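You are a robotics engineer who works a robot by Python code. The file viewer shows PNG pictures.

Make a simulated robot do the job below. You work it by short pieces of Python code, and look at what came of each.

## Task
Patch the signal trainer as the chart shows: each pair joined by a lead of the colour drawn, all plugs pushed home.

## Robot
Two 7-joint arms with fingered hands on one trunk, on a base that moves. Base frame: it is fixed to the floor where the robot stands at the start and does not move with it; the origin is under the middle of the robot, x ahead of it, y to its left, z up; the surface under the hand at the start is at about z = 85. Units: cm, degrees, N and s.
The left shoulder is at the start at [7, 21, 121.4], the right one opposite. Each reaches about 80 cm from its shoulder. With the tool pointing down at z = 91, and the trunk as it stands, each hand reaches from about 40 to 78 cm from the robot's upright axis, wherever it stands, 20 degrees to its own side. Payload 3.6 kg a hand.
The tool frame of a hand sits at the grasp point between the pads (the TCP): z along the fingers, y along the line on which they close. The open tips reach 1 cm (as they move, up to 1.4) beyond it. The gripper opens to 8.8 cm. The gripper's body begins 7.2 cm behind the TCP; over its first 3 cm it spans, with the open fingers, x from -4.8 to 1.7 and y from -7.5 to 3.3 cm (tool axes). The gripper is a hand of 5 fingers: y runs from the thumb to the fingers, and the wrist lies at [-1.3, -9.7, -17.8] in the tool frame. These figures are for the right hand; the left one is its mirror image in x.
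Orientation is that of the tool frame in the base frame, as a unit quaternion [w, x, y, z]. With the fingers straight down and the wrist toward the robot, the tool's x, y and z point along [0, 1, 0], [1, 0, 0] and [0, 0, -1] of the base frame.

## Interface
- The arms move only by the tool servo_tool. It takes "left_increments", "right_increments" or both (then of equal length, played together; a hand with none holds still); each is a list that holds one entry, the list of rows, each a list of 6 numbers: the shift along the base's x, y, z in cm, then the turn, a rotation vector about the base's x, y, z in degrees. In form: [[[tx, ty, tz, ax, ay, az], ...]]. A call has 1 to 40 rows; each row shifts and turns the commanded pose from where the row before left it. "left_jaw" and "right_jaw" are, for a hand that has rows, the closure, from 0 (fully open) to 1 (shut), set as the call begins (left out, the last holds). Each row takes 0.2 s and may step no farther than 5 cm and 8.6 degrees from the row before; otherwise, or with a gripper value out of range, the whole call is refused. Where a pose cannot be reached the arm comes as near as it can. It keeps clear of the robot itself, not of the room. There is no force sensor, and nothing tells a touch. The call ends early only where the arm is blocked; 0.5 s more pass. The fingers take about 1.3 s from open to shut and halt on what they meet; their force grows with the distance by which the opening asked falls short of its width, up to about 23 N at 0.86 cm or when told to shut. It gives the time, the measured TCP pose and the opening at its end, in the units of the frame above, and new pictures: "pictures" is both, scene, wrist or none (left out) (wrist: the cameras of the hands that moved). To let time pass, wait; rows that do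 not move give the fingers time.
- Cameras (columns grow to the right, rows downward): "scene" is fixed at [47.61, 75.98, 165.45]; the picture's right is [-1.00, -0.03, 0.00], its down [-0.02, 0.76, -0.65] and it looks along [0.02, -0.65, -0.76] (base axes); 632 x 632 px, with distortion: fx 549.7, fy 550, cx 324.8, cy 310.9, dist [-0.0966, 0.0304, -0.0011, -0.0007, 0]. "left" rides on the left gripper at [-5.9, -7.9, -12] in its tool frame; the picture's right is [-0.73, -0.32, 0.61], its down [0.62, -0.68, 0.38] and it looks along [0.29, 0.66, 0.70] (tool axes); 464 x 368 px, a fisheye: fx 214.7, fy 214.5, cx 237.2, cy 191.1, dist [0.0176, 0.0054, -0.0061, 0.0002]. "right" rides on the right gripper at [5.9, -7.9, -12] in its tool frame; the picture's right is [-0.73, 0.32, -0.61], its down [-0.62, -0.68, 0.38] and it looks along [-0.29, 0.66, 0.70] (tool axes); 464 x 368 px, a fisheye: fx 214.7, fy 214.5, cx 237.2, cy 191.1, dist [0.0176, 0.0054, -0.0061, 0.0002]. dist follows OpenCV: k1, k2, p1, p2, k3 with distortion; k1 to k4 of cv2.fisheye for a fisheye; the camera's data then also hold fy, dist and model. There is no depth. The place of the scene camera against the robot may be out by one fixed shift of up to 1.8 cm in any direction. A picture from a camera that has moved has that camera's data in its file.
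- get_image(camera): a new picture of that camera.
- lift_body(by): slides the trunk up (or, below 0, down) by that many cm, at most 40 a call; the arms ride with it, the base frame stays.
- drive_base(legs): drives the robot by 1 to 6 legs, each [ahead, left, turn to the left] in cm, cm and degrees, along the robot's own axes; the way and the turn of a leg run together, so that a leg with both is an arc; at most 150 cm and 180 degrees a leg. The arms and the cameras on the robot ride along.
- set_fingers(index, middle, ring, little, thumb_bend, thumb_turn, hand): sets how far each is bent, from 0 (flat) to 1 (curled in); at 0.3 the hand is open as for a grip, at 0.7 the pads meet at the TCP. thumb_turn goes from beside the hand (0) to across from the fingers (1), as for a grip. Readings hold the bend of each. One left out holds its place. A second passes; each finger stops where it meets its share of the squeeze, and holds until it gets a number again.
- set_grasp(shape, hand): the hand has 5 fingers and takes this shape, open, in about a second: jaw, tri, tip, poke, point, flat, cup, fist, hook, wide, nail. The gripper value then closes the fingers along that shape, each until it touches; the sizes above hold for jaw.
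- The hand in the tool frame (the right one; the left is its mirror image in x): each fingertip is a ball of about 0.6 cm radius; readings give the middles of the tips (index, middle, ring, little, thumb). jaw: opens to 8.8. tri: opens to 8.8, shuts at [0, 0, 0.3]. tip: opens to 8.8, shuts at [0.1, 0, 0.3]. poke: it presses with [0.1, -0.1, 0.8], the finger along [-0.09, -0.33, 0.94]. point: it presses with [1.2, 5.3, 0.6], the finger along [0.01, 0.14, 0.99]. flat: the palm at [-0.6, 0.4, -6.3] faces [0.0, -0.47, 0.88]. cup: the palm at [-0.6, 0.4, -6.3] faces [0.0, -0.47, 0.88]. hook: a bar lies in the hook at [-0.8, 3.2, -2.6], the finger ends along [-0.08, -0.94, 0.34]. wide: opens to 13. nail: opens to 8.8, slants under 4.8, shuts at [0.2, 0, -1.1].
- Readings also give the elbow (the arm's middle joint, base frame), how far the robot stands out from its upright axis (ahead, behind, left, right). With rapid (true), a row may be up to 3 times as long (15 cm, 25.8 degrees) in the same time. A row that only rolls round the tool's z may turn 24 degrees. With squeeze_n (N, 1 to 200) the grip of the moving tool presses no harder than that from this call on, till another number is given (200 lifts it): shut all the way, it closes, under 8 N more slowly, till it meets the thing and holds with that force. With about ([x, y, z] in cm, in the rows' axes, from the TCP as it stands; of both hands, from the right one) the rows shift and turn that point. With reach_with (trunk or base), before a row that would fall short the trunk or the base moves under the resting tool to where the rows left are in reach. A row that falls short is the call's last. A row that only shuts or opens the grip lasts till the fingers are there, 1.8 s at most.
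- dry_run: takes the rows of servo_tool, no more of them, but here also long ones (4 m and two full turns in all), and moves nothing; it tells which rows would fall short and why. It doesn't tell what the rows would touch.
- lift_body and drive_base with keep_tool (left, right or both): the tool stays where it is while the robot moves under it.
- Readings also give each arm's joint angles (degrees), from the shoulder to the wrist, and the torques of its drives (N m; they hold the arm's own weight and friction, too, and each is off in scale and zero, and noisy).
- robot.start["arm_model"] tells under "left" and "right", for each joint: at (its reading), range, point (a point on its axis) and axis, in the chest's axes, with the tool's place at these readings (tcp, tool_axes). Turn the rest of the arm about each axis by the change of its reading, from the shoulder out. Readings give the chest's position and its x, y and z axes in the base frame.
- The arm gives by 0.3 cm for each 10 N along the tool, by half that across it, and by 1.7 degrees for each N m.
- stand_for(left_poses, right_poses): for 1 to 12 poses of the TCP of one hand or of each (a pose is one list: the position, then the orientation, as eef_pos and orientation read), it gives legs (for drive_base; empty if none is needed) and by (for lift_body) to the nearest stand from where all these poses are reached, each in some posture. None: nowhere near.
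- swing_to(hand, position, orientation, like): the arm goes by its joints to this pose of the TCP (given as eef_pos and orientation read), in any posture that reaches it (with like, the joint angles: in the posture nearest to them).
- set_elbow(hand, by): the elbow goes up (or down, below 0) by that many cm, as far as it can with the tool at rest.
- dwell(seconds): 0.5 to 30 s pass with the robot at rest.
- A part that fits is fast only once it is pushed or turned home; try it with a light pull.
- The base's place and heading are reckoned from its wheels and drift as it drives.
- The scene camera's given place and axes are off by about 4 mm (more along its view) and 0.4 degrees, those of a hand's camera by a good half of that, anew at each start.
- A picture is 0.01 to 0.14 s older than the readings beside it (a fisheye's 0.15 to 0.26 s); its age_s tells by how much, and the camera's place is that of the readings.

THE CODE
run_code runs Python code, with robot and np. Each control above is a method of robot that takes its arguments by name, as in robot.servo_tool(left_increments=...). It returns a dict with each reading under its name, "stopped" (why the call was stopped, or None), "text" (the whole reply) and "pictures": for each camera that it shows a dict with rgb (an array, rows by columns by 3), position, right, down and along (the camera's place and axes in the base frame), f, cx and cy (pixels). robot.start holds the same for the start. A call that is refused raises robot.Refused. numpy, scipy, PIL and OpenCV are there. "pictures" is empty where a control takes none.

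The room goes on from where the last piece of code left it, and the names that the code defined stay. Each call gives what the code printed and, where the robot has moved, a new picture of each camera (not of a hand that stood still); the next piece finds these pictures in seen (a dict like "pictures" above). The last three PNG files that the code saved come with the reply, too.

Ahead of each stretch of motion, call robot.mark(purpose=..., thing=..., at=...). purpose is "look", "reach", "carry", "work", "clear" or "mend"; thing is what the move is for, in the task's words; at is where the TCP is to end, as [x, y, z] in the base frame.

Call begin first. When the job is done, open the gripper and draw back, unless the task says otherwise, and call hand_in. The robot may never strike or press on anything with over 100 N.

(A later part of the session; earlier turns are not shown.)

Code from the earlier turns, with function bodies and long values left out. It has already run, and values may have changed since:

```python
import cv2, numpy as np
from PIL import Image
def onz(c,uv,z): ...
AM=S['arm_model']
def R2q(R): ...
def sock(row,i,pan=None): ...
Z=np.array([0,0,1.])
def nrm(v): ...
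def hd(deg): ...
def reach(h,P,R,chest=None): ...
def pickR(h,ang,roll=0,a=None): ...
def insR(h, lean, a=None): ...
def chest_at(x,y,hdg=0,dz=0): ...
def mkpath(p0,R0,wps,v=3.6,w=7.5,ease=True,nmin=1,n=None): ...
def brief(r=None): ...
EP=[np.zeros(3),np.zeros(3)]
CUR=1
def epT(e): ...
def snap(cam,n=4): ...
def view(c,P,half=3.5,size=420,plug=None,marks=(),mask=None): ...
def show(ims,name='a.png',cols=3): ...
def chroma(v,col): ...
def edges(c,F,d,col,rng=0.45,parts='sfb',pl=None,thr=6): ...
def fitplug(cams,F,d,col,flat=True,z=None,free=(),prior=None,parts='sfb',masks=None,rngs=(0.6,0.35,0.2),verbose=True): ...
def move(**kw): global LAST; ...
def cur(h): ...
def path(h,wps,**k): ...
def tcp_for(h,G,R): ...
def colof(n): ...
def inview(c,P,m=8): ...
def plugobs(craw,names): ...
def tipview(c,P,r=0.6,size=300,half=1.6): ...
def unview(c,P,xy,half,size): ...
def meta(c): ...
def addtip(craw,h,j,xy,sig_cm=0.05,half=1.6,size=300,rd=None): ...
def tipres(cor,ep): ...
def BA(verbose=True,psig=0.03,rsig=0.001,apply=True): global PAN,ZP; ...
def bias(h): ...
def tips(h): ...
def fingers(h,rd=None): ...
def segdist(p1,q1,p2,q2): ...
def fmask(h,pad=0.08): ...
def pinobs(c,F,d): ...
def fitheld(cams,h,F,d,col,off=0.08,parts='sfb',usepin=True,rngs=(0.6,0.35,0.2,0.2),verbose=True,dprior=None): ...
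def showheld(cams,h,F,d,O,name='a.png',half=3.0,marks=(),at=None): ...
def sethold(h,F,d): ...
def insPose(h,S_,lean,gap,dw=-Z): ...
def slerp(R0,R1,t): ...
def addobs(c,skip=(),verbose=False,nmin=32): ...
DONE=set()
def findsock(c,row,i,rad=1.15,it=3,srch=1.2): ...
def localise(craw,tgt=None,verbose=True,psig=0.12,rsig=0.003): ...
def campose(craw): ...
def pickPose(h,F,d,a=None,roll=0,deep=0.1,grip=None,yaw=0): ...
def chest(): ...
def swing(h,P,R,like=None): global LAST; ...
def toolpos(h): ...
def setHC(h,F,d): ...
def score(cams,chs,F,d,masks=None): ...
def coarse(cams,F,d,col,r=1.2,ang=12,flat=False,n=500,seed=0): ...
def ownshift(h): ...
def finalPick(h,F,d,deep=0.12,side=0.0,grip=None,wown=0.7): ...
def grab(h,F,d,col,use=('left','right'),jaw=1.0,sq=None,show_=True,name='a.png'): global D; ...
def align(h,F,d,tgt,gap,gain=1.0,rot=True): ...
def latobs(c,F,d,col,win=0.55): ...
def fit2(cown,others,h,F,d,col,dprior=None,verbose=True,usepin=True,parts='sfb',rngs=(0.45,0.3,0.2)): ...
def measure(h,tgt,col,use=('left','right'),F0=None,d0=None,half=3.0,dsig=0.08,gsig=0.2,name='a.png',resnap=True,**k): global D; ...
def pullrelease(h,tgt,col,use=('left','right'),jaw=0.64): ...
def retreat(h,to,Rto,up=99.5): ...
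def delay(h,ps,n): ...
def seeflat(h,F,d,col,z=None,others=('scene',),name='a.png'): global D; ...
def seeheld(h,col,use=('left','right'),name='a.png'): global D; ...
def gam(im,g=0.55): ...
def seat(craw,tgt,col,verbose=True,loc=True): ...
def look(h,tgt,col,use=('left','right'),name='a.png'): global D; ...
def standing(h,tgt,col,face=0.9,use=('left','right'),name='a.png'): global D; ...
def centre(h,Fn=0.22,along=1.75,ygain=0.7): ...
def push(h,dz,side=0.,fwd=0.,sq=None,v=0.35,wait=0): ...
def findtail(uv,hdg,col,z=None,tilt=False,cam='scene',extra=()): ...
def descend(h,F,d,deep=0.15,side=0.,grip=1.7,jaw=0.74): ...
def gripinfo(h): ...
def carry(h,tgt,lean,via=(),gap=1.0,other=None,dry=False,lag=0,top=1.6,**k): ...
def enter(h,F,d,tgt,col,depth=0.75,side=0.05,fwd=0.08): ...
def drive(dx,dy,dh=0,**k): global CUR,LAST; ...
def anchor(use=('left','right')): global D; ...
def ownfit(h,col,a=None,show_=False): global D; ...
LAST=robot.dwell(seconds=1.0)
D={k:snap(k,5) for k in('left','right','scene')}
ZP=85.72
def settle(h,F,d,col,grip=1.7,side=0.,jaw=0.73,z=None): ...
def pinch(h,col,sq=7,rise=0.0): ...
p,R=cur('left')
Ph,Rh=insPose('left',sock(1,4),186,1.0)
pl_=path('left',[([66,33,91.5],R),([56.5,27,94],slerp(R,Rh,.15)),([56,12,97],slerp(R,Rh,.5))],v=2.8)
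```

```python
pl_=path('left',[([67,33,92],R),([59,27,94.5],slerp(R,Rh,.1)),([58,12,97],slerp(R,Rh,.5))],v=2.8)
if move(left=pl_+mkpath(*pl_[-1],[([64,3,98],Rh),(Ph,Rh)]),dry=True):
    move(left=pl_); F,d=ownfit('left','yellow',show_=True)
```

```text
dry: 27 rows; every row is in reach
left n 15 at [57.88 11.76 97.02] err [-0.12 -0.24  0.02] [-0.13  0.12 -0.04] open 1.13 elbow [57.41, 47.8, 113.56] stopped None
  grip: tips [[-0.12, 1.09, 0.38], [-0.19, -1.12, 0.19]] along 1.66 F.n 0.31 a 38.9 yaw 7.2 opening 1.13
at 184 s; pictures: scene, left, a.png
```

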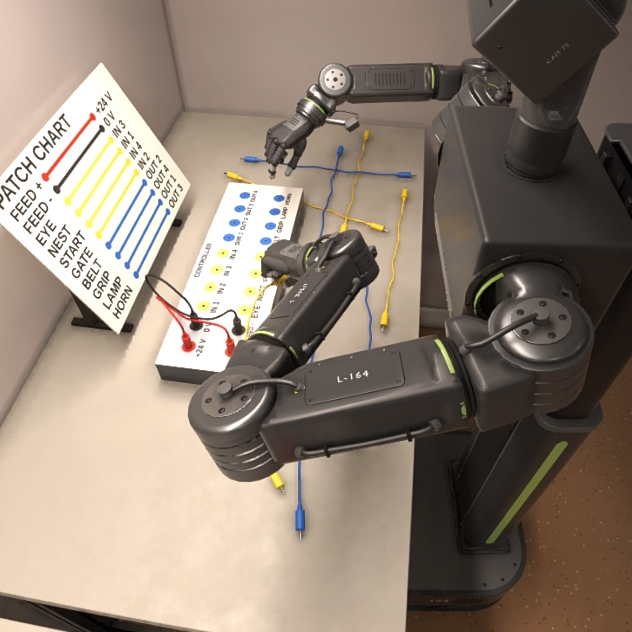

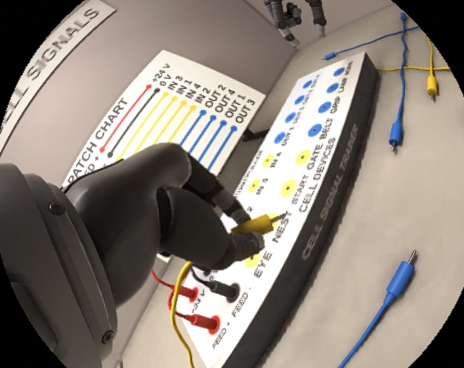

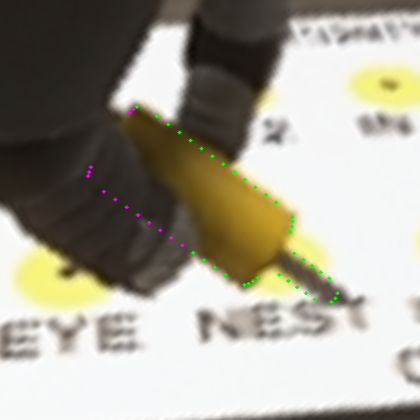

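```python
if carry('left',(1,4),186,via=[([64,3.5,98],.8)],v=3):
    F,d=measure('left',(1,4),'yellow')
```

```text
dry: 12 rows; every row is in reach
left n 12 at [71.12  2.76 94.59] err [ 0.07 -0.05  0.16] [ 0.02 -0.04  0.06] open 0.88 elbow [57.33, 38.91, 111.82] stopped None
  q [72.8, -2.3, -96.9, 90.2, 20.9, -57.4, 2.3]
  own n 24 med 0.11 sd [0.02 0.01 0.02] [0.82 1.41]
    left p0.4:+0.01 p0.6:-0.01 p0.9:+0.30 p1.0:-0.00 p1.2:+0.00
    right b-0.5:-0.01 b-0.3:+0.00 b-0.1:-0.01 p0.4:-0.02 p0.6:-0.01 p0.7:+0.00 p0.9:+0.01 p1.0:+0.01 p1.2:+0.02
  cam-tool [-1.44  0.16  1.23] [-0.871, 0.096, 0.482] | TIP-SOCKET [-0.44 -0.09  1.32] face 2.69 tilt [-10.01   1.6 ]
  grip: tips [[-0.12, 1.09, 0.38], [-0.24, -1.14, 0.33]] along 1.54 F.n 0.38 a 28.8 yaw 5.5 opening 0.88
at 188 s; pictures: scene, left, a.png
```

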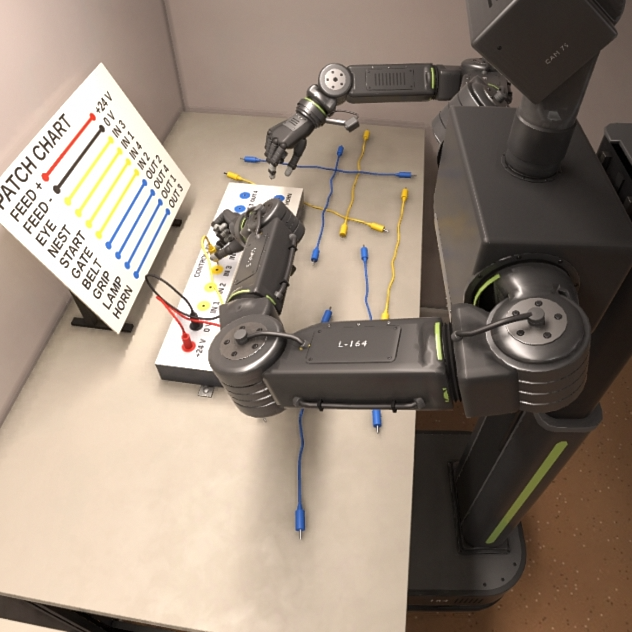

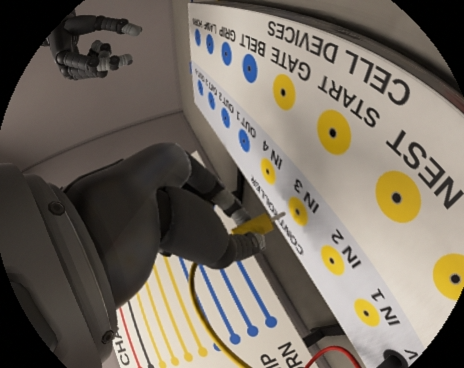

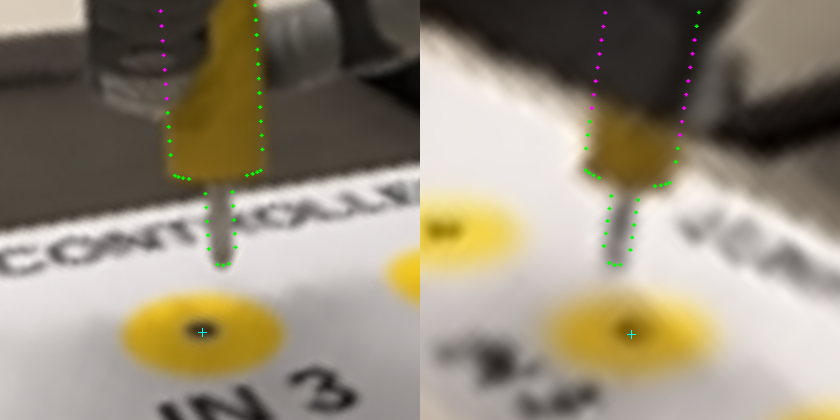

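```python
move(left=path('left',[align('left',F,d,(1,4),0.45,0.85)],v=0.4,w=3))
F,d=measure('left',(1,4),'yellow',dsig=0.05,gsig=0.1)
```

```text
left n 5 at [71.03  2.89 93.55] err [ 0.03 -0.09 -0.  ] [0.29 0.09 0.04] open 0.96 elbow [55.29, 39.67, 107.54] stopped None
  own n 23 med 0.18 sd [0.02 0.01 0.02] [0.84 1.38]
    left p0.2:-0.02 p0.4:-0.00 p0.5:-0.03 p0.7:-0.01 p0.8:+0.00 p1.0:+0.00 p1.1:+0.01 p1.3:+0.02
    right b-0.1:-0.04 p0.5:-0.01 p0.7:-0.01 p0.8:-0.01 p1.0:+0.01 p1.1:+0.02 p1.3:+0.02
  cam-tool [-1.46  0.15  1.24] [-0.878, 0.071, 0.474] | TIP-SOCKET [-0.06  0.01  0.32] face 1.72 tilt [-2.37  1.64]
  grip: tips [[-0.12, 1.09, 0.38], [-0.21, -1.03, 0.18]] along 1.60 F.n 0.40 a 28.3 yaw 4.1 opening 0.96
at 190 s; pictures: scene, left, a.png
```

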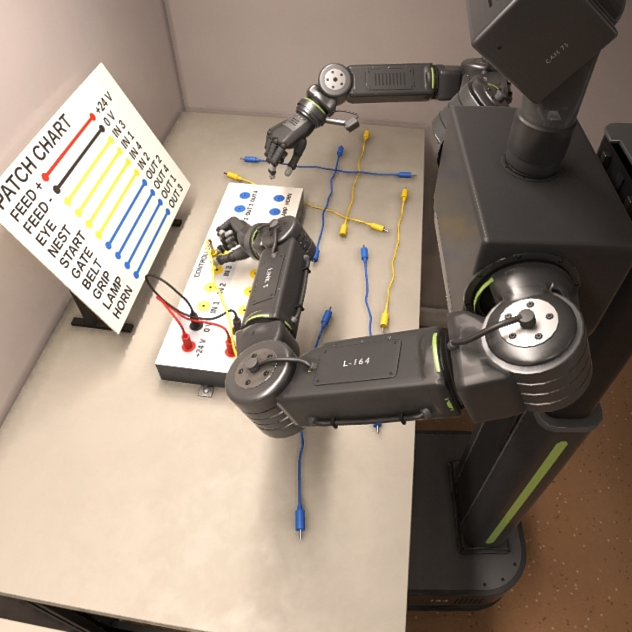

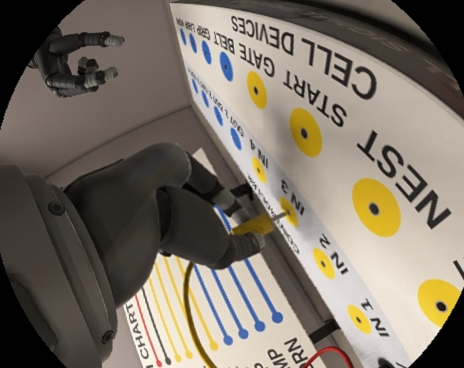

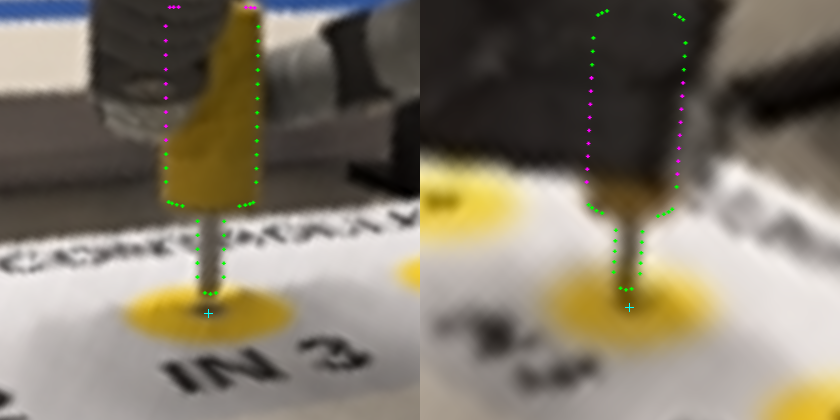

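```python
enter('left',F,d,(1,4),'yellow',side=0.03,fwd=0.12)
```

```text
torques before [7.96, -3.32, 4.92, 3.4] tool [-0.32 -0.08  3.62]
left n 5 at [71.11  2.87 92.65] err [-0.07 -0.14  0.17] [ 0.04 -0.16  0.01] open 1.07 elbow [54.88, 39.46, 107.09] stopped None
  gap by top rim [(-0.5, 0.98, 1), (0.5, 0.94, 35)] view hdg -29
  gap by top rim [(-0.5, 0.66, 0), (0.5, 1.42, 2)] view hdg 43
  tips [[-0.08, 1.01, 0.25], [-0.13, -1.04, 0.23]] torques [7.05, -2.02, 3.63, 2.25] tips-socket [[0.04, -1.03, 2.4], [-0.04, 1.01, 2.57]] tool [-0.15 -0.05  2.69]
at 191 s; pictures: scene, left, a.png
```

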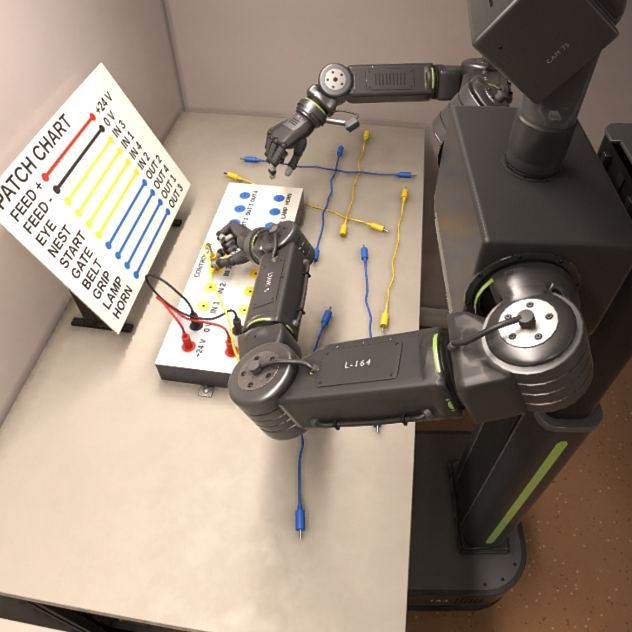

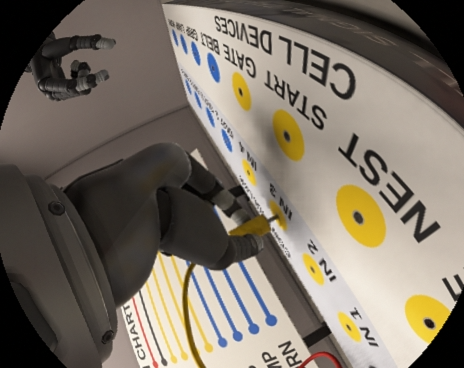

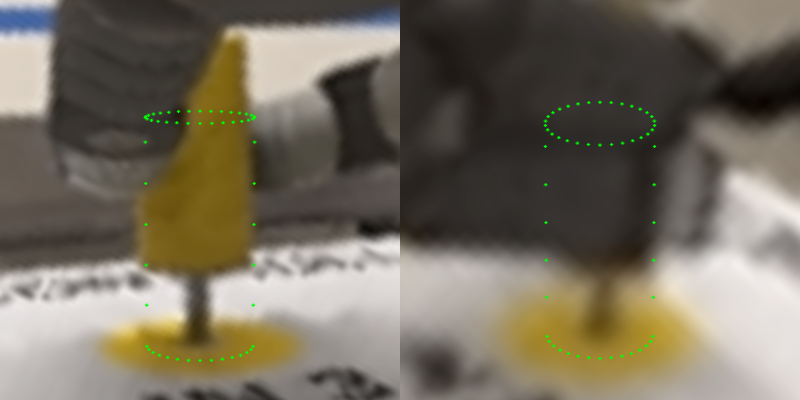

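```python
import inspect
brief()
```

```text
t 191.1 stopped None base [20.79, 22.45, -0.2] chest z 121.11
left [70.58, 1.99, 92.65] open 1.07 q [63.0, -1.3, -95.2, 90.1, 3.2, -57.9, 1.0] elbow [54.88, 39.46, 107.09]
right [59.45, -16.81, 98.69] open 2.84 q [124.7, 115.6, -129.6, 115.1, 118.7, -47.8, -61.6] elbow [19.78, -27.42, 113.43]
at 191 s; pictures: none, as the robot has not moved
```

```python
robot.mark(purpose="work",thing="push yellow plug home in IN3",at=(cur('left')[0]-[0,0,1.4]).tolist())
push('left',0.5,0.05,0.05)
look('left',(1,4),'yellow')
```

```text
left n 3 at [71.1   2.81 92.27] err [-0.13 -0.26  0.29] [ 0.04 -0.16  0.01] open 1.1 elbow [54.82, 39.6, 106.9] stopped None
  gap by top rim [(-0.5, 0.64, 1), (0.5, 0.62, 35)] view hdg -29
  gap by top rim [(-0.5, 1.42, 1), (0.5, 1.2, 5)] view hdg 43
  tips [[-0.08, 1.01, 0.25], [0.03, -1.15, 0.15]] torques [6.29, -2.47, 2.76, 1.07] tips-socket [[-0.03, -1.05, 2.05], [-0.1, 1.09, 2.41]] tool [-0.22 -0.07  2.35]
at 192 s; pictures: scene, left, a.png
```

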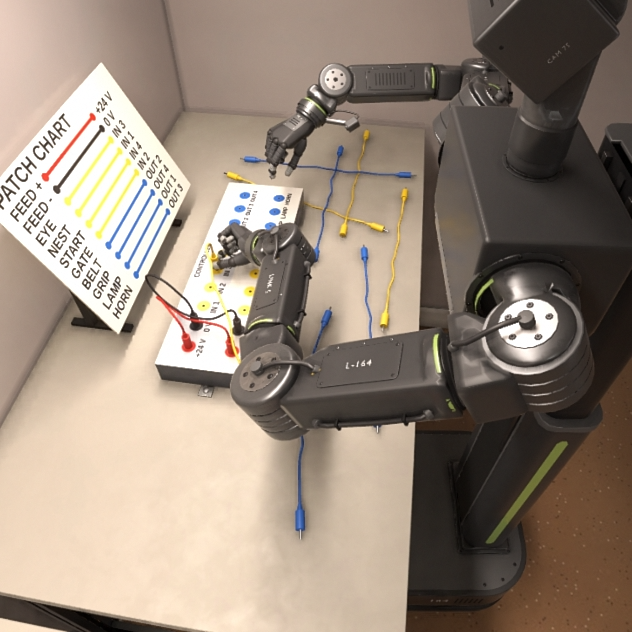

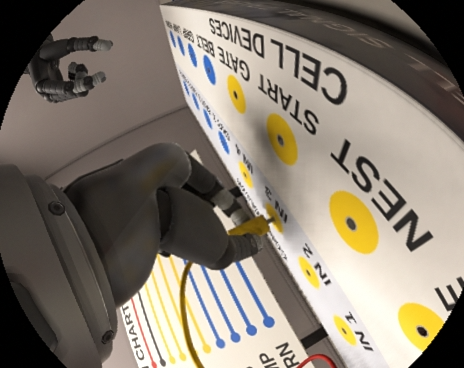

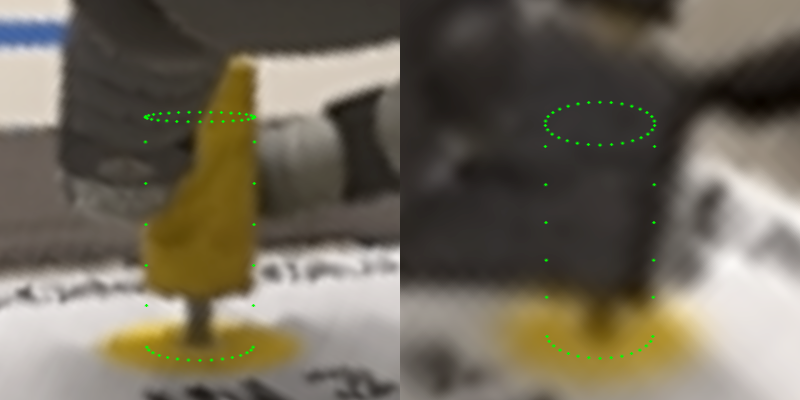

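```python
push('left',1.1,0.1,0.18,sq=200,wait=1)
look('left',(1,4),'yellow')
```

```text
left n 6 at [71.13  2.91 91.48] err [-0.28 -0.27  0.6 ] [-0.06 -0.52 -0.06] open 1.0 elbow [54.65, 39.83, 106.72] stopped None
  gap by top rim [(-0.5, -0.08, 1), (0.5, -0.14, 24)] view hdg -29
  gap by top rim [(-0.5, 0.74, 3), (0.5, 0.4, 6)] view hdg 43
  tips [[-0.12, 0.86, 0.19], [0.07, -1.04, 0.23]] torques [3.47, 0.69, -0.18, -2.13] tips-socket [[-0.12, -0.86, 1.31], [-0.02, 1.02, 1.64]] tool [-0.24 -0.02  1.59]
at 194 s; pictures: scene, left, a.png
```

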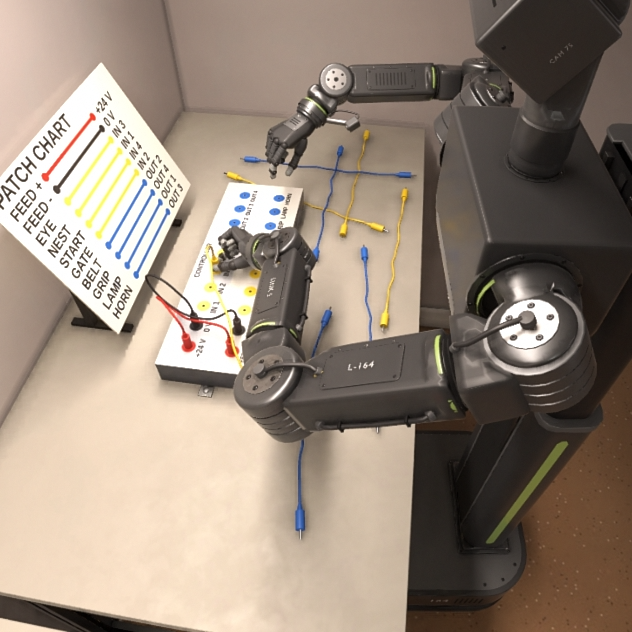

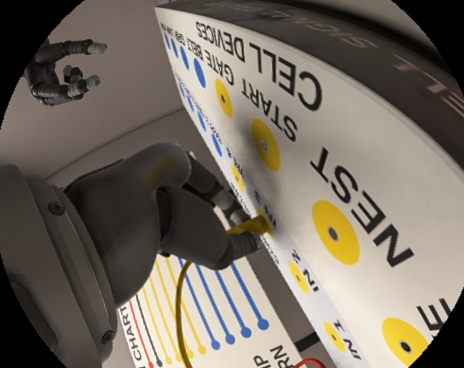

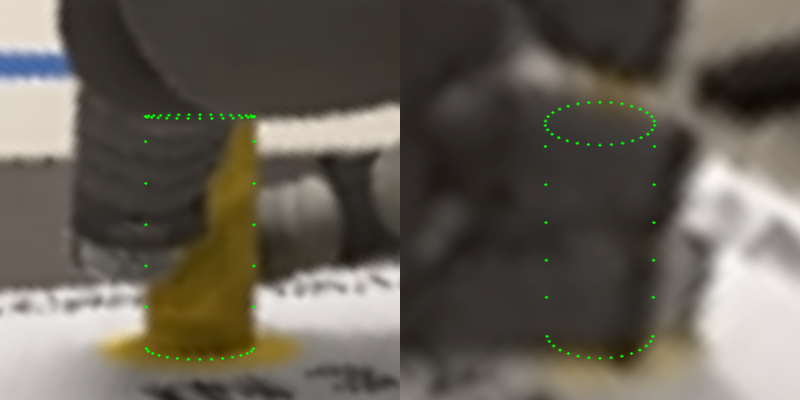

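```python
push('left',0.25,0.02,0.05)
print(LAST['left_joint torques'][:4])
pullrelease('left',(1,4),'yellow'); DONE.add((1,4))
```

```text
left n 1 at [71.03  2.98 91.27] err [-0.43 -0.23  0.64] [-0.31 -0.52 -0.08] open 1.0 elbow [54.63, 39.56, 106.13] stopped None
[3.5, 1.18, -0.22, -2.01]
left n 4 at [71.18  2.87 91.51] err [-0.06 -0.18 -0.07] [ 0.19 -0.1  -0.03] open 1.07 elbow [54.69, 39.56, 106.55] stopped None
 pull torques [9.64, -3.27, 6.14, 3.25]
left n 1 at [71.22  2.87 91.54] err [-0.02 -0.18 -0.04] [ 0.19 -0.1  -0.03] open 3.25 elbow [54.69, 39.56, 106.55] stopped None
  gap by top rim [(-0.5, 0.0, 42), (0.5, 0.0, 42)] view hdg -29
  gap by top rim [(-0.5, 0.64, 4), (0.5, 0.5, 7)] view hdg 43
  tips [[-0.01, 2.15, 0.28], [0.07, -2.38, 0.26]] torques [8.3, -3.8, 5.02, 3.22] tips-socket [[0.18, -2.15, 1.26], [0.11, 2.35, 1.81]] tool [-0.1  -0.03  1.63]
at 198 s; pictures: scene, left, a.png
```

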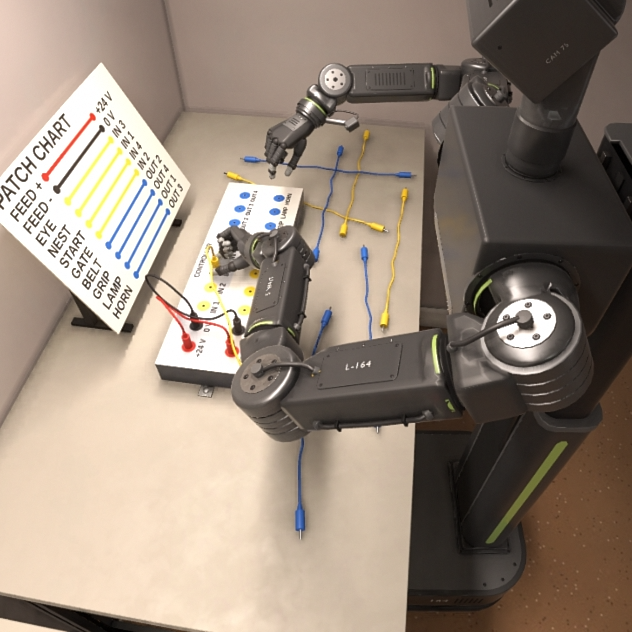

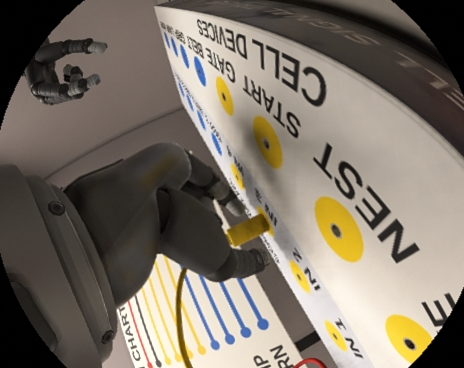

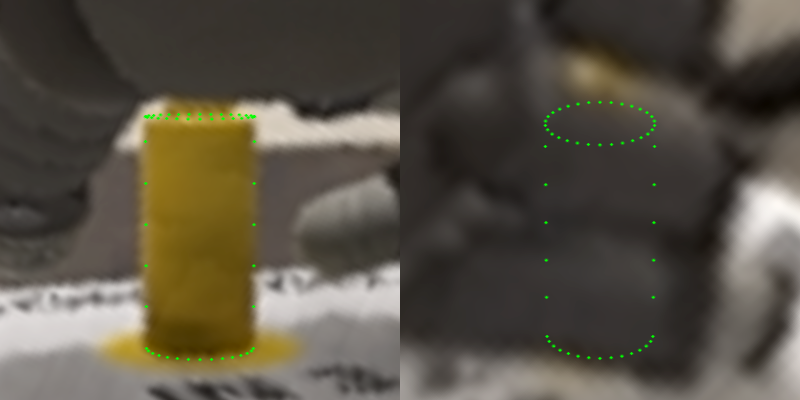

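```python
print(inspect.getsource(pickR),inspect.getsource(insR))
c=localise(snap('right',5))
Image.fromarray(cv2.resize(gam(c['rgb'],.85),None,fx=2.2,fy=2.2,interpolation=cv2.INTER_CUBIC)).save('a.png')
cs=localise(snap('scene',3))
Image.fromarray(cv2.resize(cs['rgb'][220:480,130:390],None,fx=3.5,fy=3.5,interpolation=cv2.INTER_CUBIC)).save('b.png')
for r in (0,1):
    print([sock(r,i)[:2].round(1).tolist() for i in range(10)])
```

```text
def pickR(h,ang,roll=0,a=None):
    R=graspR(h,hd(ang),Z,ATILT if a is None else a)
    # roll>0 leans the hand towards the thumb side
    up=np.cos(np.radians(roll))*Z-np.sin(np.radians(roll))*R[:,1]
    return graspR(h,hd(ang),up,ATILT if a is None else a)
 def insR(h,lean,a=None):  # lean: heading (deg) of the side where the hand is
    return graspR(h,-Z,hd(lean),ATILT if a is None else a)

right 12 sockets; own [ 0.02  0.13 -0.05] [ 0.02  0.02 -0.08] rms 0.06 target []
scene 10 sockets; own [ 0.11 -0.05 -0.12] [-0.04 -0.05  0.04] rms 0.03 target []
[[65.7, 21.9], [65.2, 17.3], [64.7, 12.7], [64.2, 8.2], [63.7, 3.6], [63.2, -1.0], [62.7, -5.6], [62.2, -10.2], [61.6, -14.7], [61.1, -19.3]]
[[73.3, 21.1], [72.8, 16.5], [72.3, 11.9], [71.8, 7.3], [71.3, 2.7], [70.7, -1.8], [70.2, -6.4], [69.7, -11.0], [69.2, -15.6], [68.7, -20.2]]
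at 198 s; pictures: a.png, b.png
```

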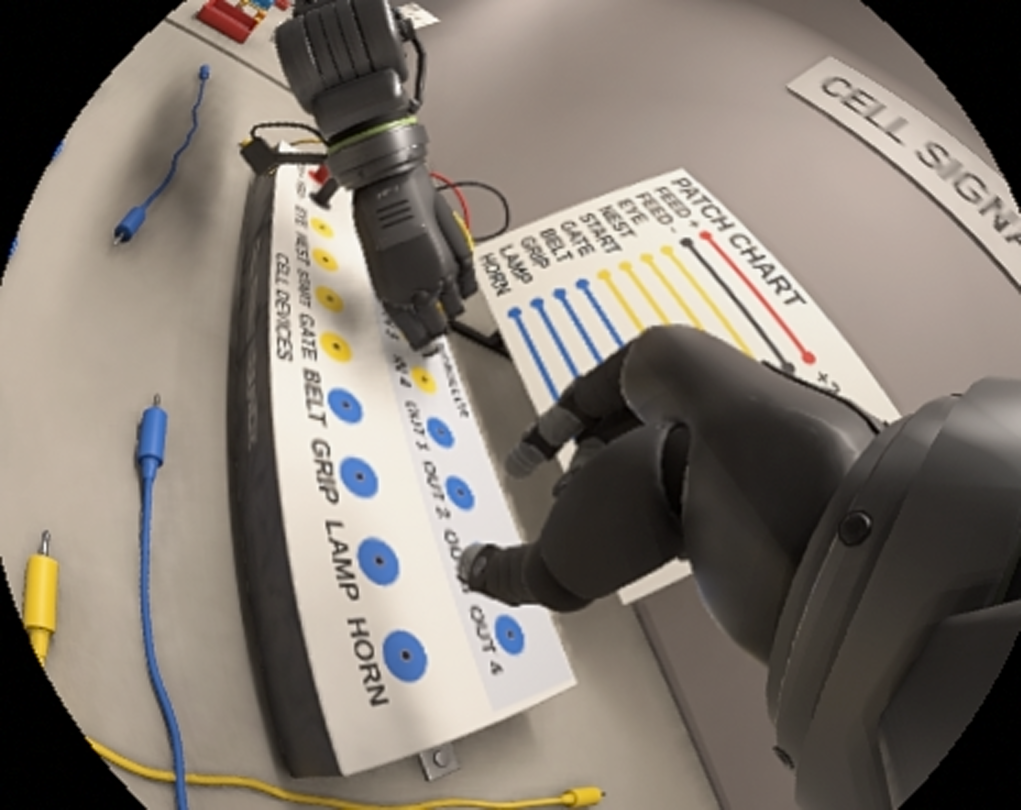

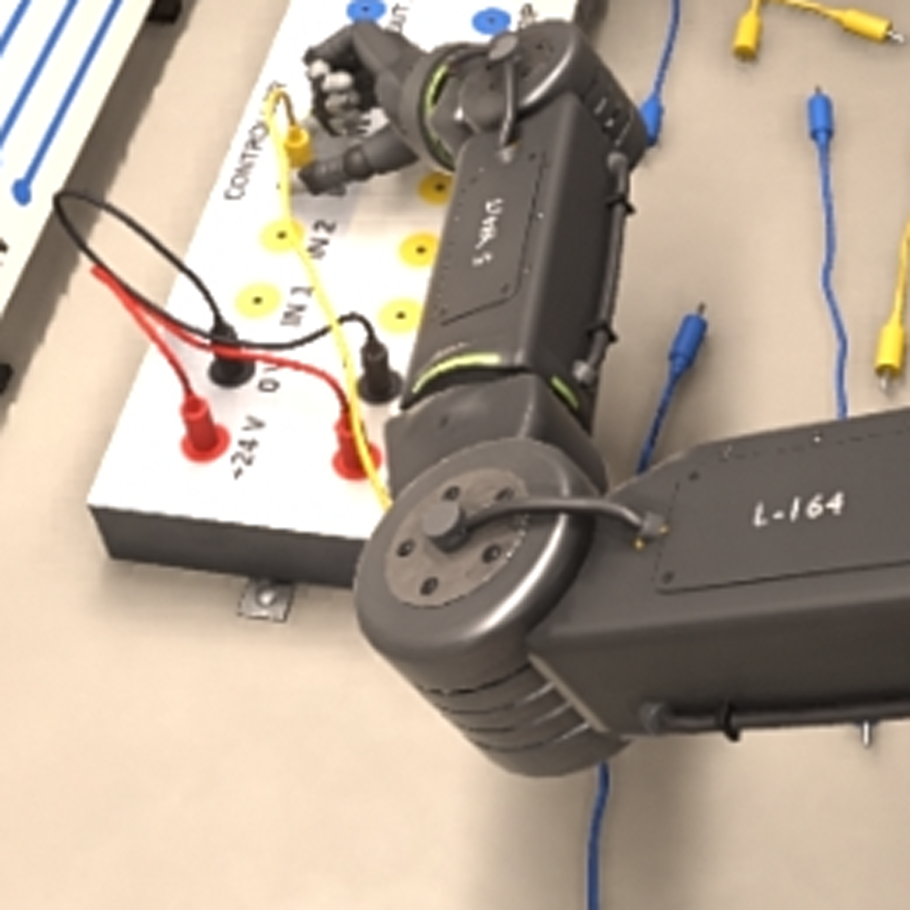

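```python
def watchR(h,lean=180,t=.5): return slerp(insR(h,lean),pickR(h,90 if h=='right' else -90),t)
p,R=cur('left'); Rw=watchR('left')
ps=path('left',[(p+[-2.5,-.3,2.5],R),(np.array([63,3.5,100.]),slerp(R,Rw,.15)),(np.array([58,18,106.]),slerp(R,Rw,.4)),(np.array([62,38,105.]),slerp(R,Rw,.75)),(np.array([70,54,101.]),Rw)],v=4.2)
if move(left=ps,dry=True):
    robot.mark(purpose="clear",thing="yellow plug in IN3",at=[70,54,101])
    move(left=ps); brief()
```

```text
dry: 18 rows; left hand would fall short: row 8, 9, 10, 11, 12, 13, 14, 15 (row 8: joint 4 at its end (1 is at the shoulder); short by 1.5 cm and 2.0 degrees; another posture of the arm reaches the last pose; with reach_with the robot looks for a place from which the rows are in reach)
left fingertips at the last pose, as now bent (base frame): [[71.2, 51.5, 101.4], [68.7, 54.4, 104.7], [69.3, 55.7, 105.4], [69.8, 56.6, 105.9], [68.2, 54.5, 100.0]]
at 198 s; pictures: scene
```

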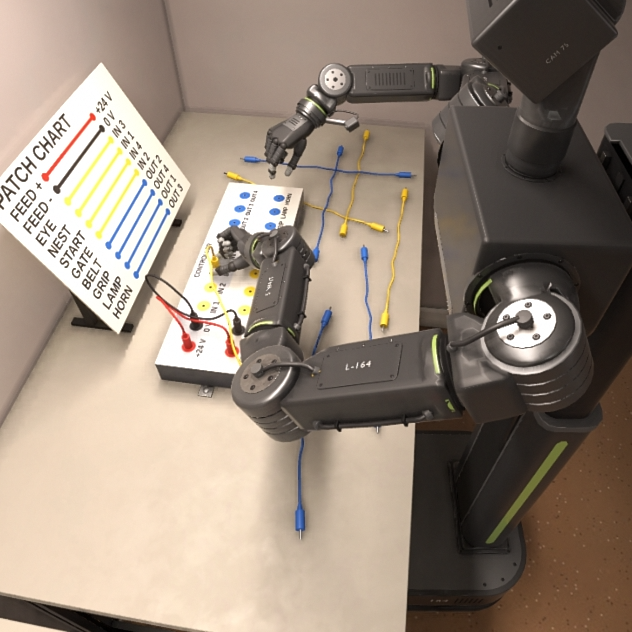

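```python
Image.fromarray(cv2.resize(gam(c['rgb'][35:105,85:165],.8),None,fx=11,fy=11,interpolation=cv2.INTER_CUBIC)).save('a.png')
print(onz(c,[248/2.2,136/2.2],86),onz(c,[248/2.2,136/2.2],88))
for by in (10,13,16):
    ch=chest_at(7,by)
    out=[]
    for nm,h,(P,R) in [('tail110','right',pickPose('right',np.array([58,34,ZP]),hd(110))),('tail130','right',pickPose('right',np.array([58,34,ZP]),hd(130))),('n2','right',(sock(0,2)+[0,0,2],insR('right',190))),('YA','right',pickPose('right',np.array([39.4,12,ZP]),hd(82))),('f2','right',(sock(1,2)+[0,0,2],insR('right',190))),('Ltail','left',pickPose('left',np.array([53,-9,ZP]),hd(-135))),('n3','left',(sock(0,3)+[0,0,2],insR('left',178)))]:
        q,e=reach(h,P,R,ch); out.append((nm,round(e,2),q.round().tolist()))
    print(by); [print('  ',o) for o in out]
print(AM['right']['range'])
```

```text
[[60.4  33.81 86.  ]] [[59.13 28.65 88.  ]]
10
   ('tail110', np.float64(0.0), [39.0, -7.0, -54.0, 64.0, 38.0, -43.0, 41.0])
   ('tail130', np.float64(0.01), [52.0, -12.0, -59.0, 41.0, 78.0, -44.0, -1.0])
   ('n2', np.float64(0.0), [73.0, 30.0, -98.0, 95.0, 37.0, -20.0, -21.0])
   ('YA', np.float64(0.0), [-15.0, 26.0, -42.0, 135.0, -8.0, -56.0, 75.0])
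   ('f2', np.float64(0.02), [89.0, 18.0, -122.0, 74.0, 54.0, 1.0, -19.0])
   ('Ltail', np.float64(0.01), [46.0, 3.0, -64.0, 67.0, 77.0, -47.0, 8.0])
   ('n3', np.float64(0.01), [63.0, 31.0, -87.0, 100.0, 27.0, -32.0, -17.0])
13
   ('tail110', np.float64(0.01), [38.0, -2.0, -54.0, 70.0, 40.0, -44.0, 41.0])
   ('tail130', np.float64(0.0), [50.0, -5.0, -60.0, 50.0, 79.0, -45.0, 2.0])
   ('n2', np.float64(0.01), [75.0, 35.0, -101.0, 97.0, 39.0, -17.0, -23.0])
   ('YA', np.float64(0.0), [-17.0, 31.0, -38.0, 137.0, -4.0, -53.0, 75.0])
   ('f2', np.float64(0.0), [91.0, 22.0, -125.0, 76.0, 52.0, 4.0, -17.0])
   ('Ltail', np.float64(0.0), [47.0, -2.0, -63.0, 61.0, 75.0, -47.0, 8.0])
   ('n3', np.float64(0.01), [63.0, 26.0, -86.0, 97.0, 25.0, -35.0, -16.0])
16
   ('tail110', np.float64(0.0), [37.0, 3.0, -54.0, 76.0, 42.0, -45.0, 40.0])
   ('tail130', np.float64(0.02), [49.0, 1.0, -61.0, 56.0, 80.0, -46.0, 4.0])
   ('n2', np.float64(0.01), [77.0, 39.0, -104.0, 99.0, 41.0, -14.0, -24.0])
   ('YA', np.float64(0.02), [-20.0, 36.0, -33.0, 138.0, 0.0, -50.0, 75.0])
   ('f2', np.float64(0.0), [92.0, 25.0, -128.0, 77.0, 50.0, 7.0, -15.0])
   ('Ltail', np.float64(0.0), [48.0, -8.0, -63.0, 54.0, 74.0, -46.0, 6.0])
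   ('n3', np.float64(0.02), [63.0, 21.0, -86.0, 94.0, 24.0, -36.0, -14.0])
[[-66.0, 170.0], [-23.0, 147.0], [-147.0, 147.0], [2.0, 144.0], [-164.0, 164.0], [-81.0, 81.0], [-172.0, 172.0]]
at 198 s; pictures: a.png
```

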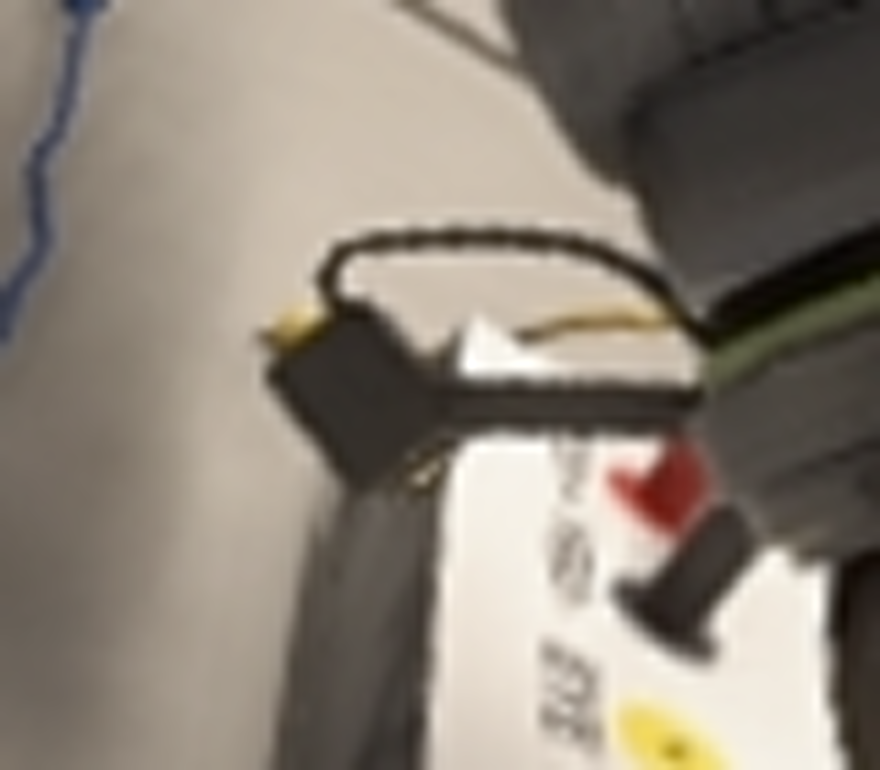

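```python
p,R=cur('left')
ps=path('left',[(p+[-2.5,-.3,2.5],R),(np.array([64.5,4,100.]),slerp(R,Rw,.15))])
if move(left=ps,dry=True):
    robot.mark(purpose="clear",thing="yellow plug in IN3",at=[64.5,4,100])
    move(left=ps)
    robot.mark(purpose="reach",thing="free plug of the yellow lead",at=[46,-25,99])
    drive(-13.8,-8.5)
```

```text
dry: 5 rows; every row is in reach
left n 5 at [64.34  3.9  99.92] err [-0.16 -0.1  -0.08] [-0.07 -0.19  0.19] open 3.26 elbow [54.86, 39.73, 106.32] stopped None
t 201.0 stopped None base [7.3, 13.93, 0.0] chest z 121.31
left [50.35, -5.43, 99.9] open 3.26 q [61.2, -0.9, -86.2, 108.9, 6.9, -77.6, 2.9] elbow [41.44, 31.55, 106.6]
right [46.01, -25.29, 98.75] open 2.84 q [124.7, 115.6, -129.6, 115.2, 118.7, -47.8, -61.7] elbow [6.09, -35.54, 113.33]
at 201 s; pictures: scene, right, left
```

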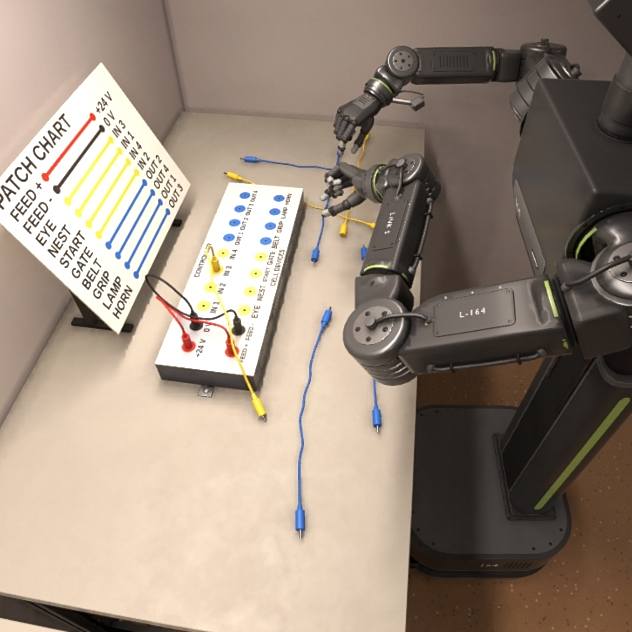

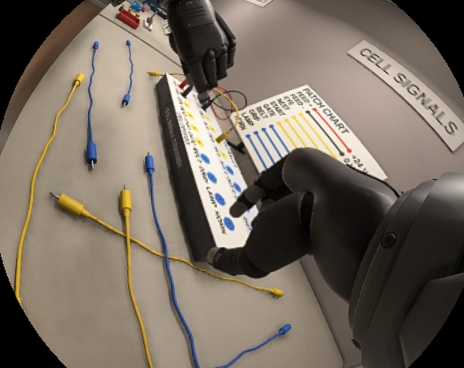

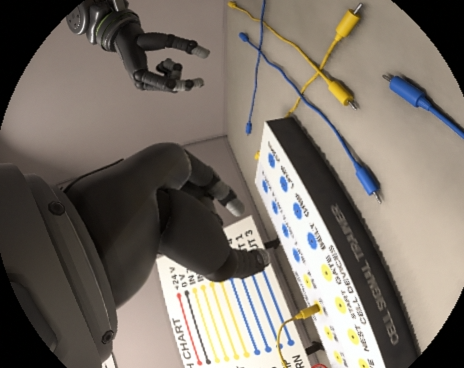

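```python
LAST=robot.dwell(seconds=0.6); anchor()
F,d,im=findtail((259,407),118,'yellow')
cs=localise(snap('scene',3)); cr=localise(snap('right',5))
ims=[im,view(cr,F-1.3*d,4,400,plug=(F,d)),view(cs,F-6*d,10,400)]
show(ims)
```

```text
epoch [0.4  0.61] 0.29 [13, 11] [[-0.14, 0.06, 0.05], [-0.02, -0.04, -0.07]]
F [60.16 31.11 85.72] d [-0.464, 0.886, -0.0] hdg 117.6 {} n [38] med px [0.03] sd [0.02 0.02 0.  ] [0.78 0.17]
scene 15 sockets; own [ 0.07 -0.06 -0.11] [-0.04 -0.03  0.02] rms 0.03 target []
right 11 sockets; own [-0.02 -0.04 -0.08] [-0.03 -0.02 -0.1 ] rms 0.10 target []
at 202 s; pictures: scene, a.png
```

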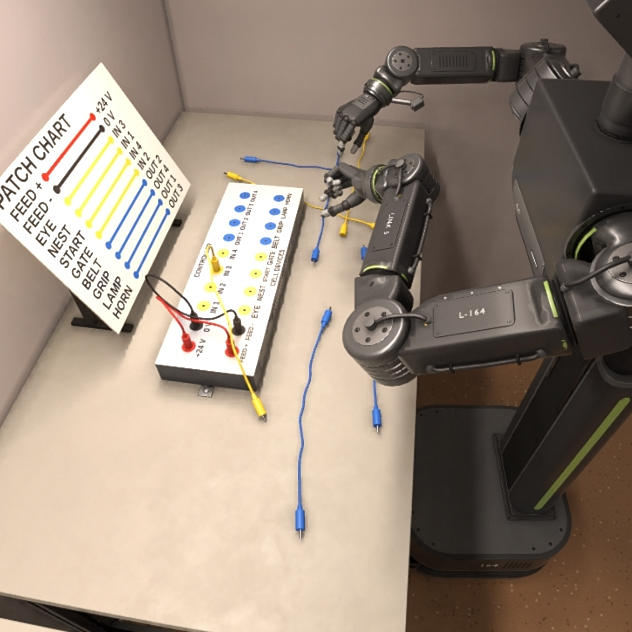

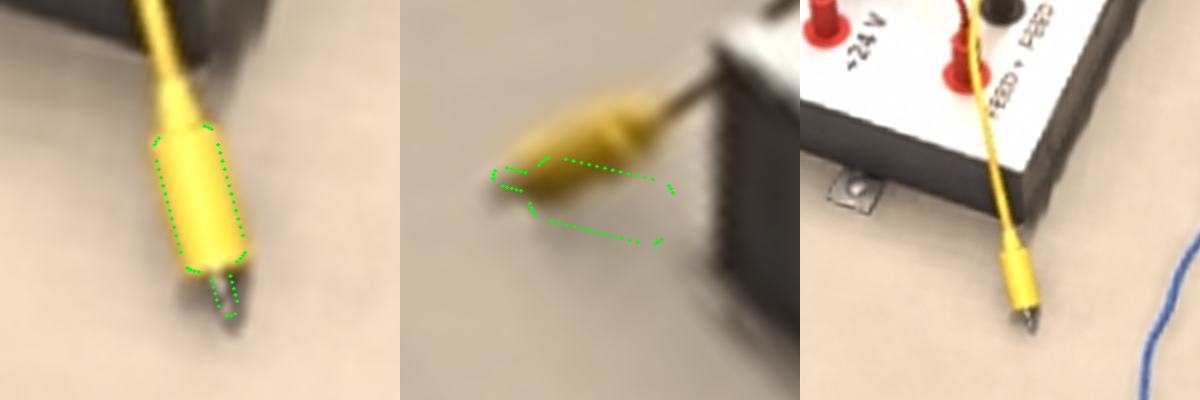

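```python
d0=nrm(hd(115)*np.cos(.55)-Z*np.sin(.55)); F0=F+[0,0.2,.25]
F,d=coarse([cs,cr],F0,d0,'yellow',r=.5,ang=10,n=500)
F,d=fitplug([cs,cr],F,d,'yellow',flat=False,prior=lambda F,d:[((F+1.35*d)[2]-85.25)/.1],rngs=(.5,.3,.25))
print(np.degrees(np.arcsin(d[2])),F+1.4*d)
show([view(cs,F-1.3*d,4,400,plug=(F,d)),view(cr,F-1.3*d,4,400,plug=(F,d))])
P,R=pickPose('right',F,d); print(P,R.round(2))
for nm,v in dict(body=[-4.8,0,-7.2],body2=[-4.8,3.3,-10.2],body3=[-4.8,-7.5,-10.2],cam=[5.9,-7.9,-12],wrist=[-1.3,-9.7,-17.8]).items(): print(nm,P+R@v)
print(np.array(LAST['right_fingertips']), [ (P+R@t).round(1) for t in np.array(LAST['right_fingertips'])])
print(reach('right',P,R))
```

```text
F [60.02 31.56 86.07] d [-0.444, 0.75, -0.491] hdg 120.6 {} n [38, 38] med px [0.08, 0.13] sd [0.02 0.03 0.04] [0.92 1.69]
-29.385315948774146 [59.39 32.61 85.38]
[60.91 30.17 87.11] [[-0.5   0.86 -0.09]
 [ 0.85  0.51  0.16]
 [ 0.18  0.   -0.98]]
body [63.99 24.97 93.3 ]
body2 [67.11 26.17 96.25]
body3 [57.82 20.67 96.25]
cam [52.28 29.23 99.99]
wrist [ 54.88  21.31 104.37]
[[-0.04  2.08  0.41]
 [-0.7  -0.29 -3.88]
 [-2.08 -0.55 -4.67]
 [-3.12 -0.68 -5.16]
 [ 0.01 -2.17  0.31]] [array([62.7, 31.3, 86.7]), array([61.4, 28.8, 90.8]), array([61.9, 27.4, 91.3]), array([62.4, 26.4, 91.6]), array([59. , 29.1, 86.8])]
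(array([ 70.79, -20.  , -98.49,  30.39,  60.72, -31.51,  45.97]), np.float64(8.883338580790989))
at 202 s; pictures: a.png
```

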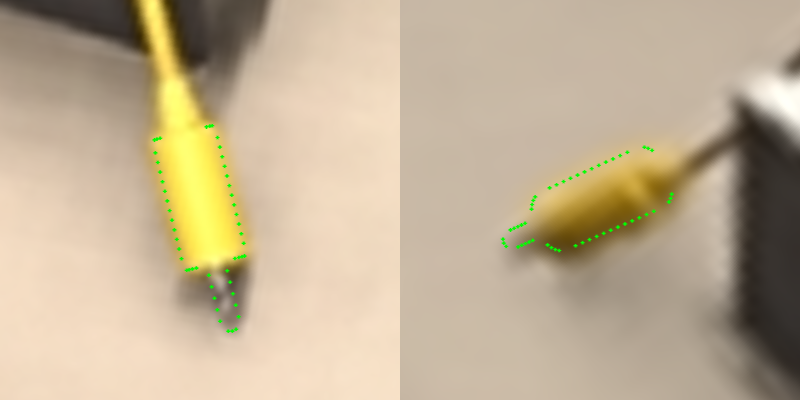

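```python
FT,dT=F.copy(),d.copy()
for a in (38,42):
  for roll in (10,18,25):
    P,R=pickPose('right',F,d,a=a,roll=roll); q,e=reach('right',P,R)
    print(a,roll,round(e,2),q.round(),'thumb',(P+R@[0,-2.17,.31]).round(1),'body',(P+R@[-4.8,0,-7.2]).round(1),'cam',(P+R@[5.9,-7.9,-12]).round(1))
```

```text
38 10 7.68 [  70.  -20. -104.   33.   58.  -25.   46.] thumb [59.2 29.  86.5] body [63.5 24.9 93.5] cam [50.6 27.9 98.5]
38 18 5.56 [ 67. -20. -95.  31.  46. -19.  42.] thumb [59.3 28.9 86.2] body [63.1 24.7 93.4] cam [49.6 26.5 97.2]
38 25 4.55 [ 66. -20. -95.  30.  43. -13.  41.] thumb [59.5 28.9 86. ] body [62.9 24.5 93.3] cam [49.  25.2 95.9]
42 10 6.36 [ 69. -20. -95.  30.  57. -23.  40.] thumb [59.2 29.  86.5] body [63.8 24.6 93.1] cam [51.1 27.1 98.7]
42 18 5.67 [ 60. -20. -74.  33.  41. -22.  25.] thumb [59.3 28.9 86.2] body [63.5 24.4 93. ] cam [50.2 25.7 97.4]
42 25 4.85 [ 66. -20. -98.  29.  62. -10.  28.] thumb [59.5 28.9 86. ] body [63.3 24.2 92.9] cam [49.6 24.5 96.2]
at 202 s; pictures: none, as the robot has not moved
```

```python
print(chest()[0])
for bx,by,hdg,dz in [(7.7,14.5,0,0),(7.7,14.5,0,-10),(7.7,14.5,0,-18),(7.7,20,0,0),(7.7,23,0,0),(7.7,14.5,10,0),(11,20,0,0)]:
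    ch=chest_at(bx,by,hdg,dz); o=[]
    for a,roll in [(40,0),(40,15),(46,0),(46,15),(50,15)]:
        P,R=pickPose('right',FT,dT,a=a,roll=roll); q,e=reach('right',P,R,ch); o.append((a,roll,round(float(e),1),int(q[1]),int(q[3])))
    print(bx,by,hdg,dz,o)
P,R=pickPose('right',FT,dT,a=44,roll=15)
Rz,t=epT(EP[CUR])
print(robot.stand_for(right_poses=[(Rz.T@(P-t)).tolist()+[float(x) for x in R2q(Rz.T@R)]]))
```

```text
[  7.88  14.18 121.28]
7.7 14.5 0 0 [(40, 0, 0.0, -2, 72), (40, 15, 0.0, 3, 79), (46, 0, 0.0, -1, 72), (46, 15, 0.0, 4, 77), (50, 15, 0.0, 5, 76)]
7.7 14.5 0 -10 [(40, 0, 0.0, -2, 81), (40, 15, 0.0, 3, 89), (46, 0, 0.0, 0, 81), (46, 15, 0.0, 5, 88), (50, 15, 0.0, 6, 87)]
7.7 14.5 0 -18 [(40, 0, 0.0, 1, 82), (40, 15, 0.0, 2, 92), (46, 0, 0.0, 0, 83), (46, 15, 0.0, 4, 91), (50, 15, 0.0, 5, 90)]
7.7 20 0 0 [(40, 0, 0.0, 6, 82), (40, 15, 0.0, 12, 87), (46, 0, 0.0, 8, 81), (46, 15, 0.0, 14, 85), (50, 15, 0.0, 15, 84)]
7.7 23 0 0 [(40, 0, 0.0, 11, 86), (40, 15, 0.0, 17, 91), (46, 0, 0.0, 13, 85), (46, 15, 0.0, 19, 89), (50, 15, 0.0, 20, 87)]
7.7 14.5 10 0 [(40, 0, 0.0, 9, 84), (40, 15, 0.0, 14, 90), (46, 0, 0.0, 11, 84), (46, 15, 0.0, 16, 89), (50, 15, 0.0, 17, 88)]
11 20 0 0 [(40, 0, 0.0, 8, 90), (40, 15, 0.0, 14, 95), (46, 0, 0.0, 10, 89), (46, 15, 0.0, 15, 93), (50, 15, 0.0, 16, 92)]
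{'stopped': None, 'text': 'legs: []\nby: -10.0', 'legs': [], 'by': -10.0, 'pictures': {}}
at 202 s; pictures: scene
```

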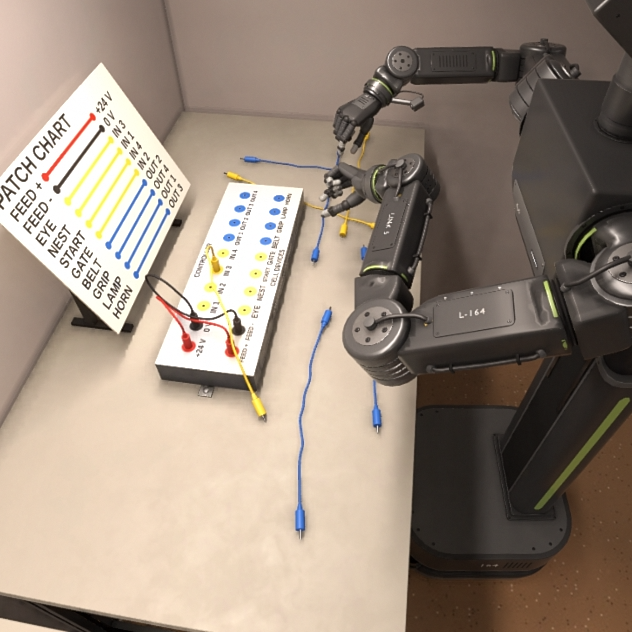

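```python
Pk,Rk=pickPose('right',FT,dT,a=40,roll=10)
upk=nrm(Z-dT*dT[2])
p,R=cur('left')
psL=path('left',[(np.array([57,18,106.]),slerp(R,Rw,.4)),(np.array([58,38,106.]),slerp(R,Rw,.8)),(np.array([57,52,102.]),Rw)],v=4.4)
p,R=cur('right')
psR=path('right',[(np.array([52,-5,103.]),slerp(R,Rk,.35)),(np.array([58,22,101.]),slerp(R,Rk,.9)),(Pk+[-.5,0,7],Rk),(Pk+3*upk,Rk)],v=4.4)
print(len(psL),len(psR))
ok=move(left=psL,right=delay('right',psR,3),dry=True)
```

```text
15 17
dry: 20 rows; every row is in reach
at 202 s; pictures: scene
```

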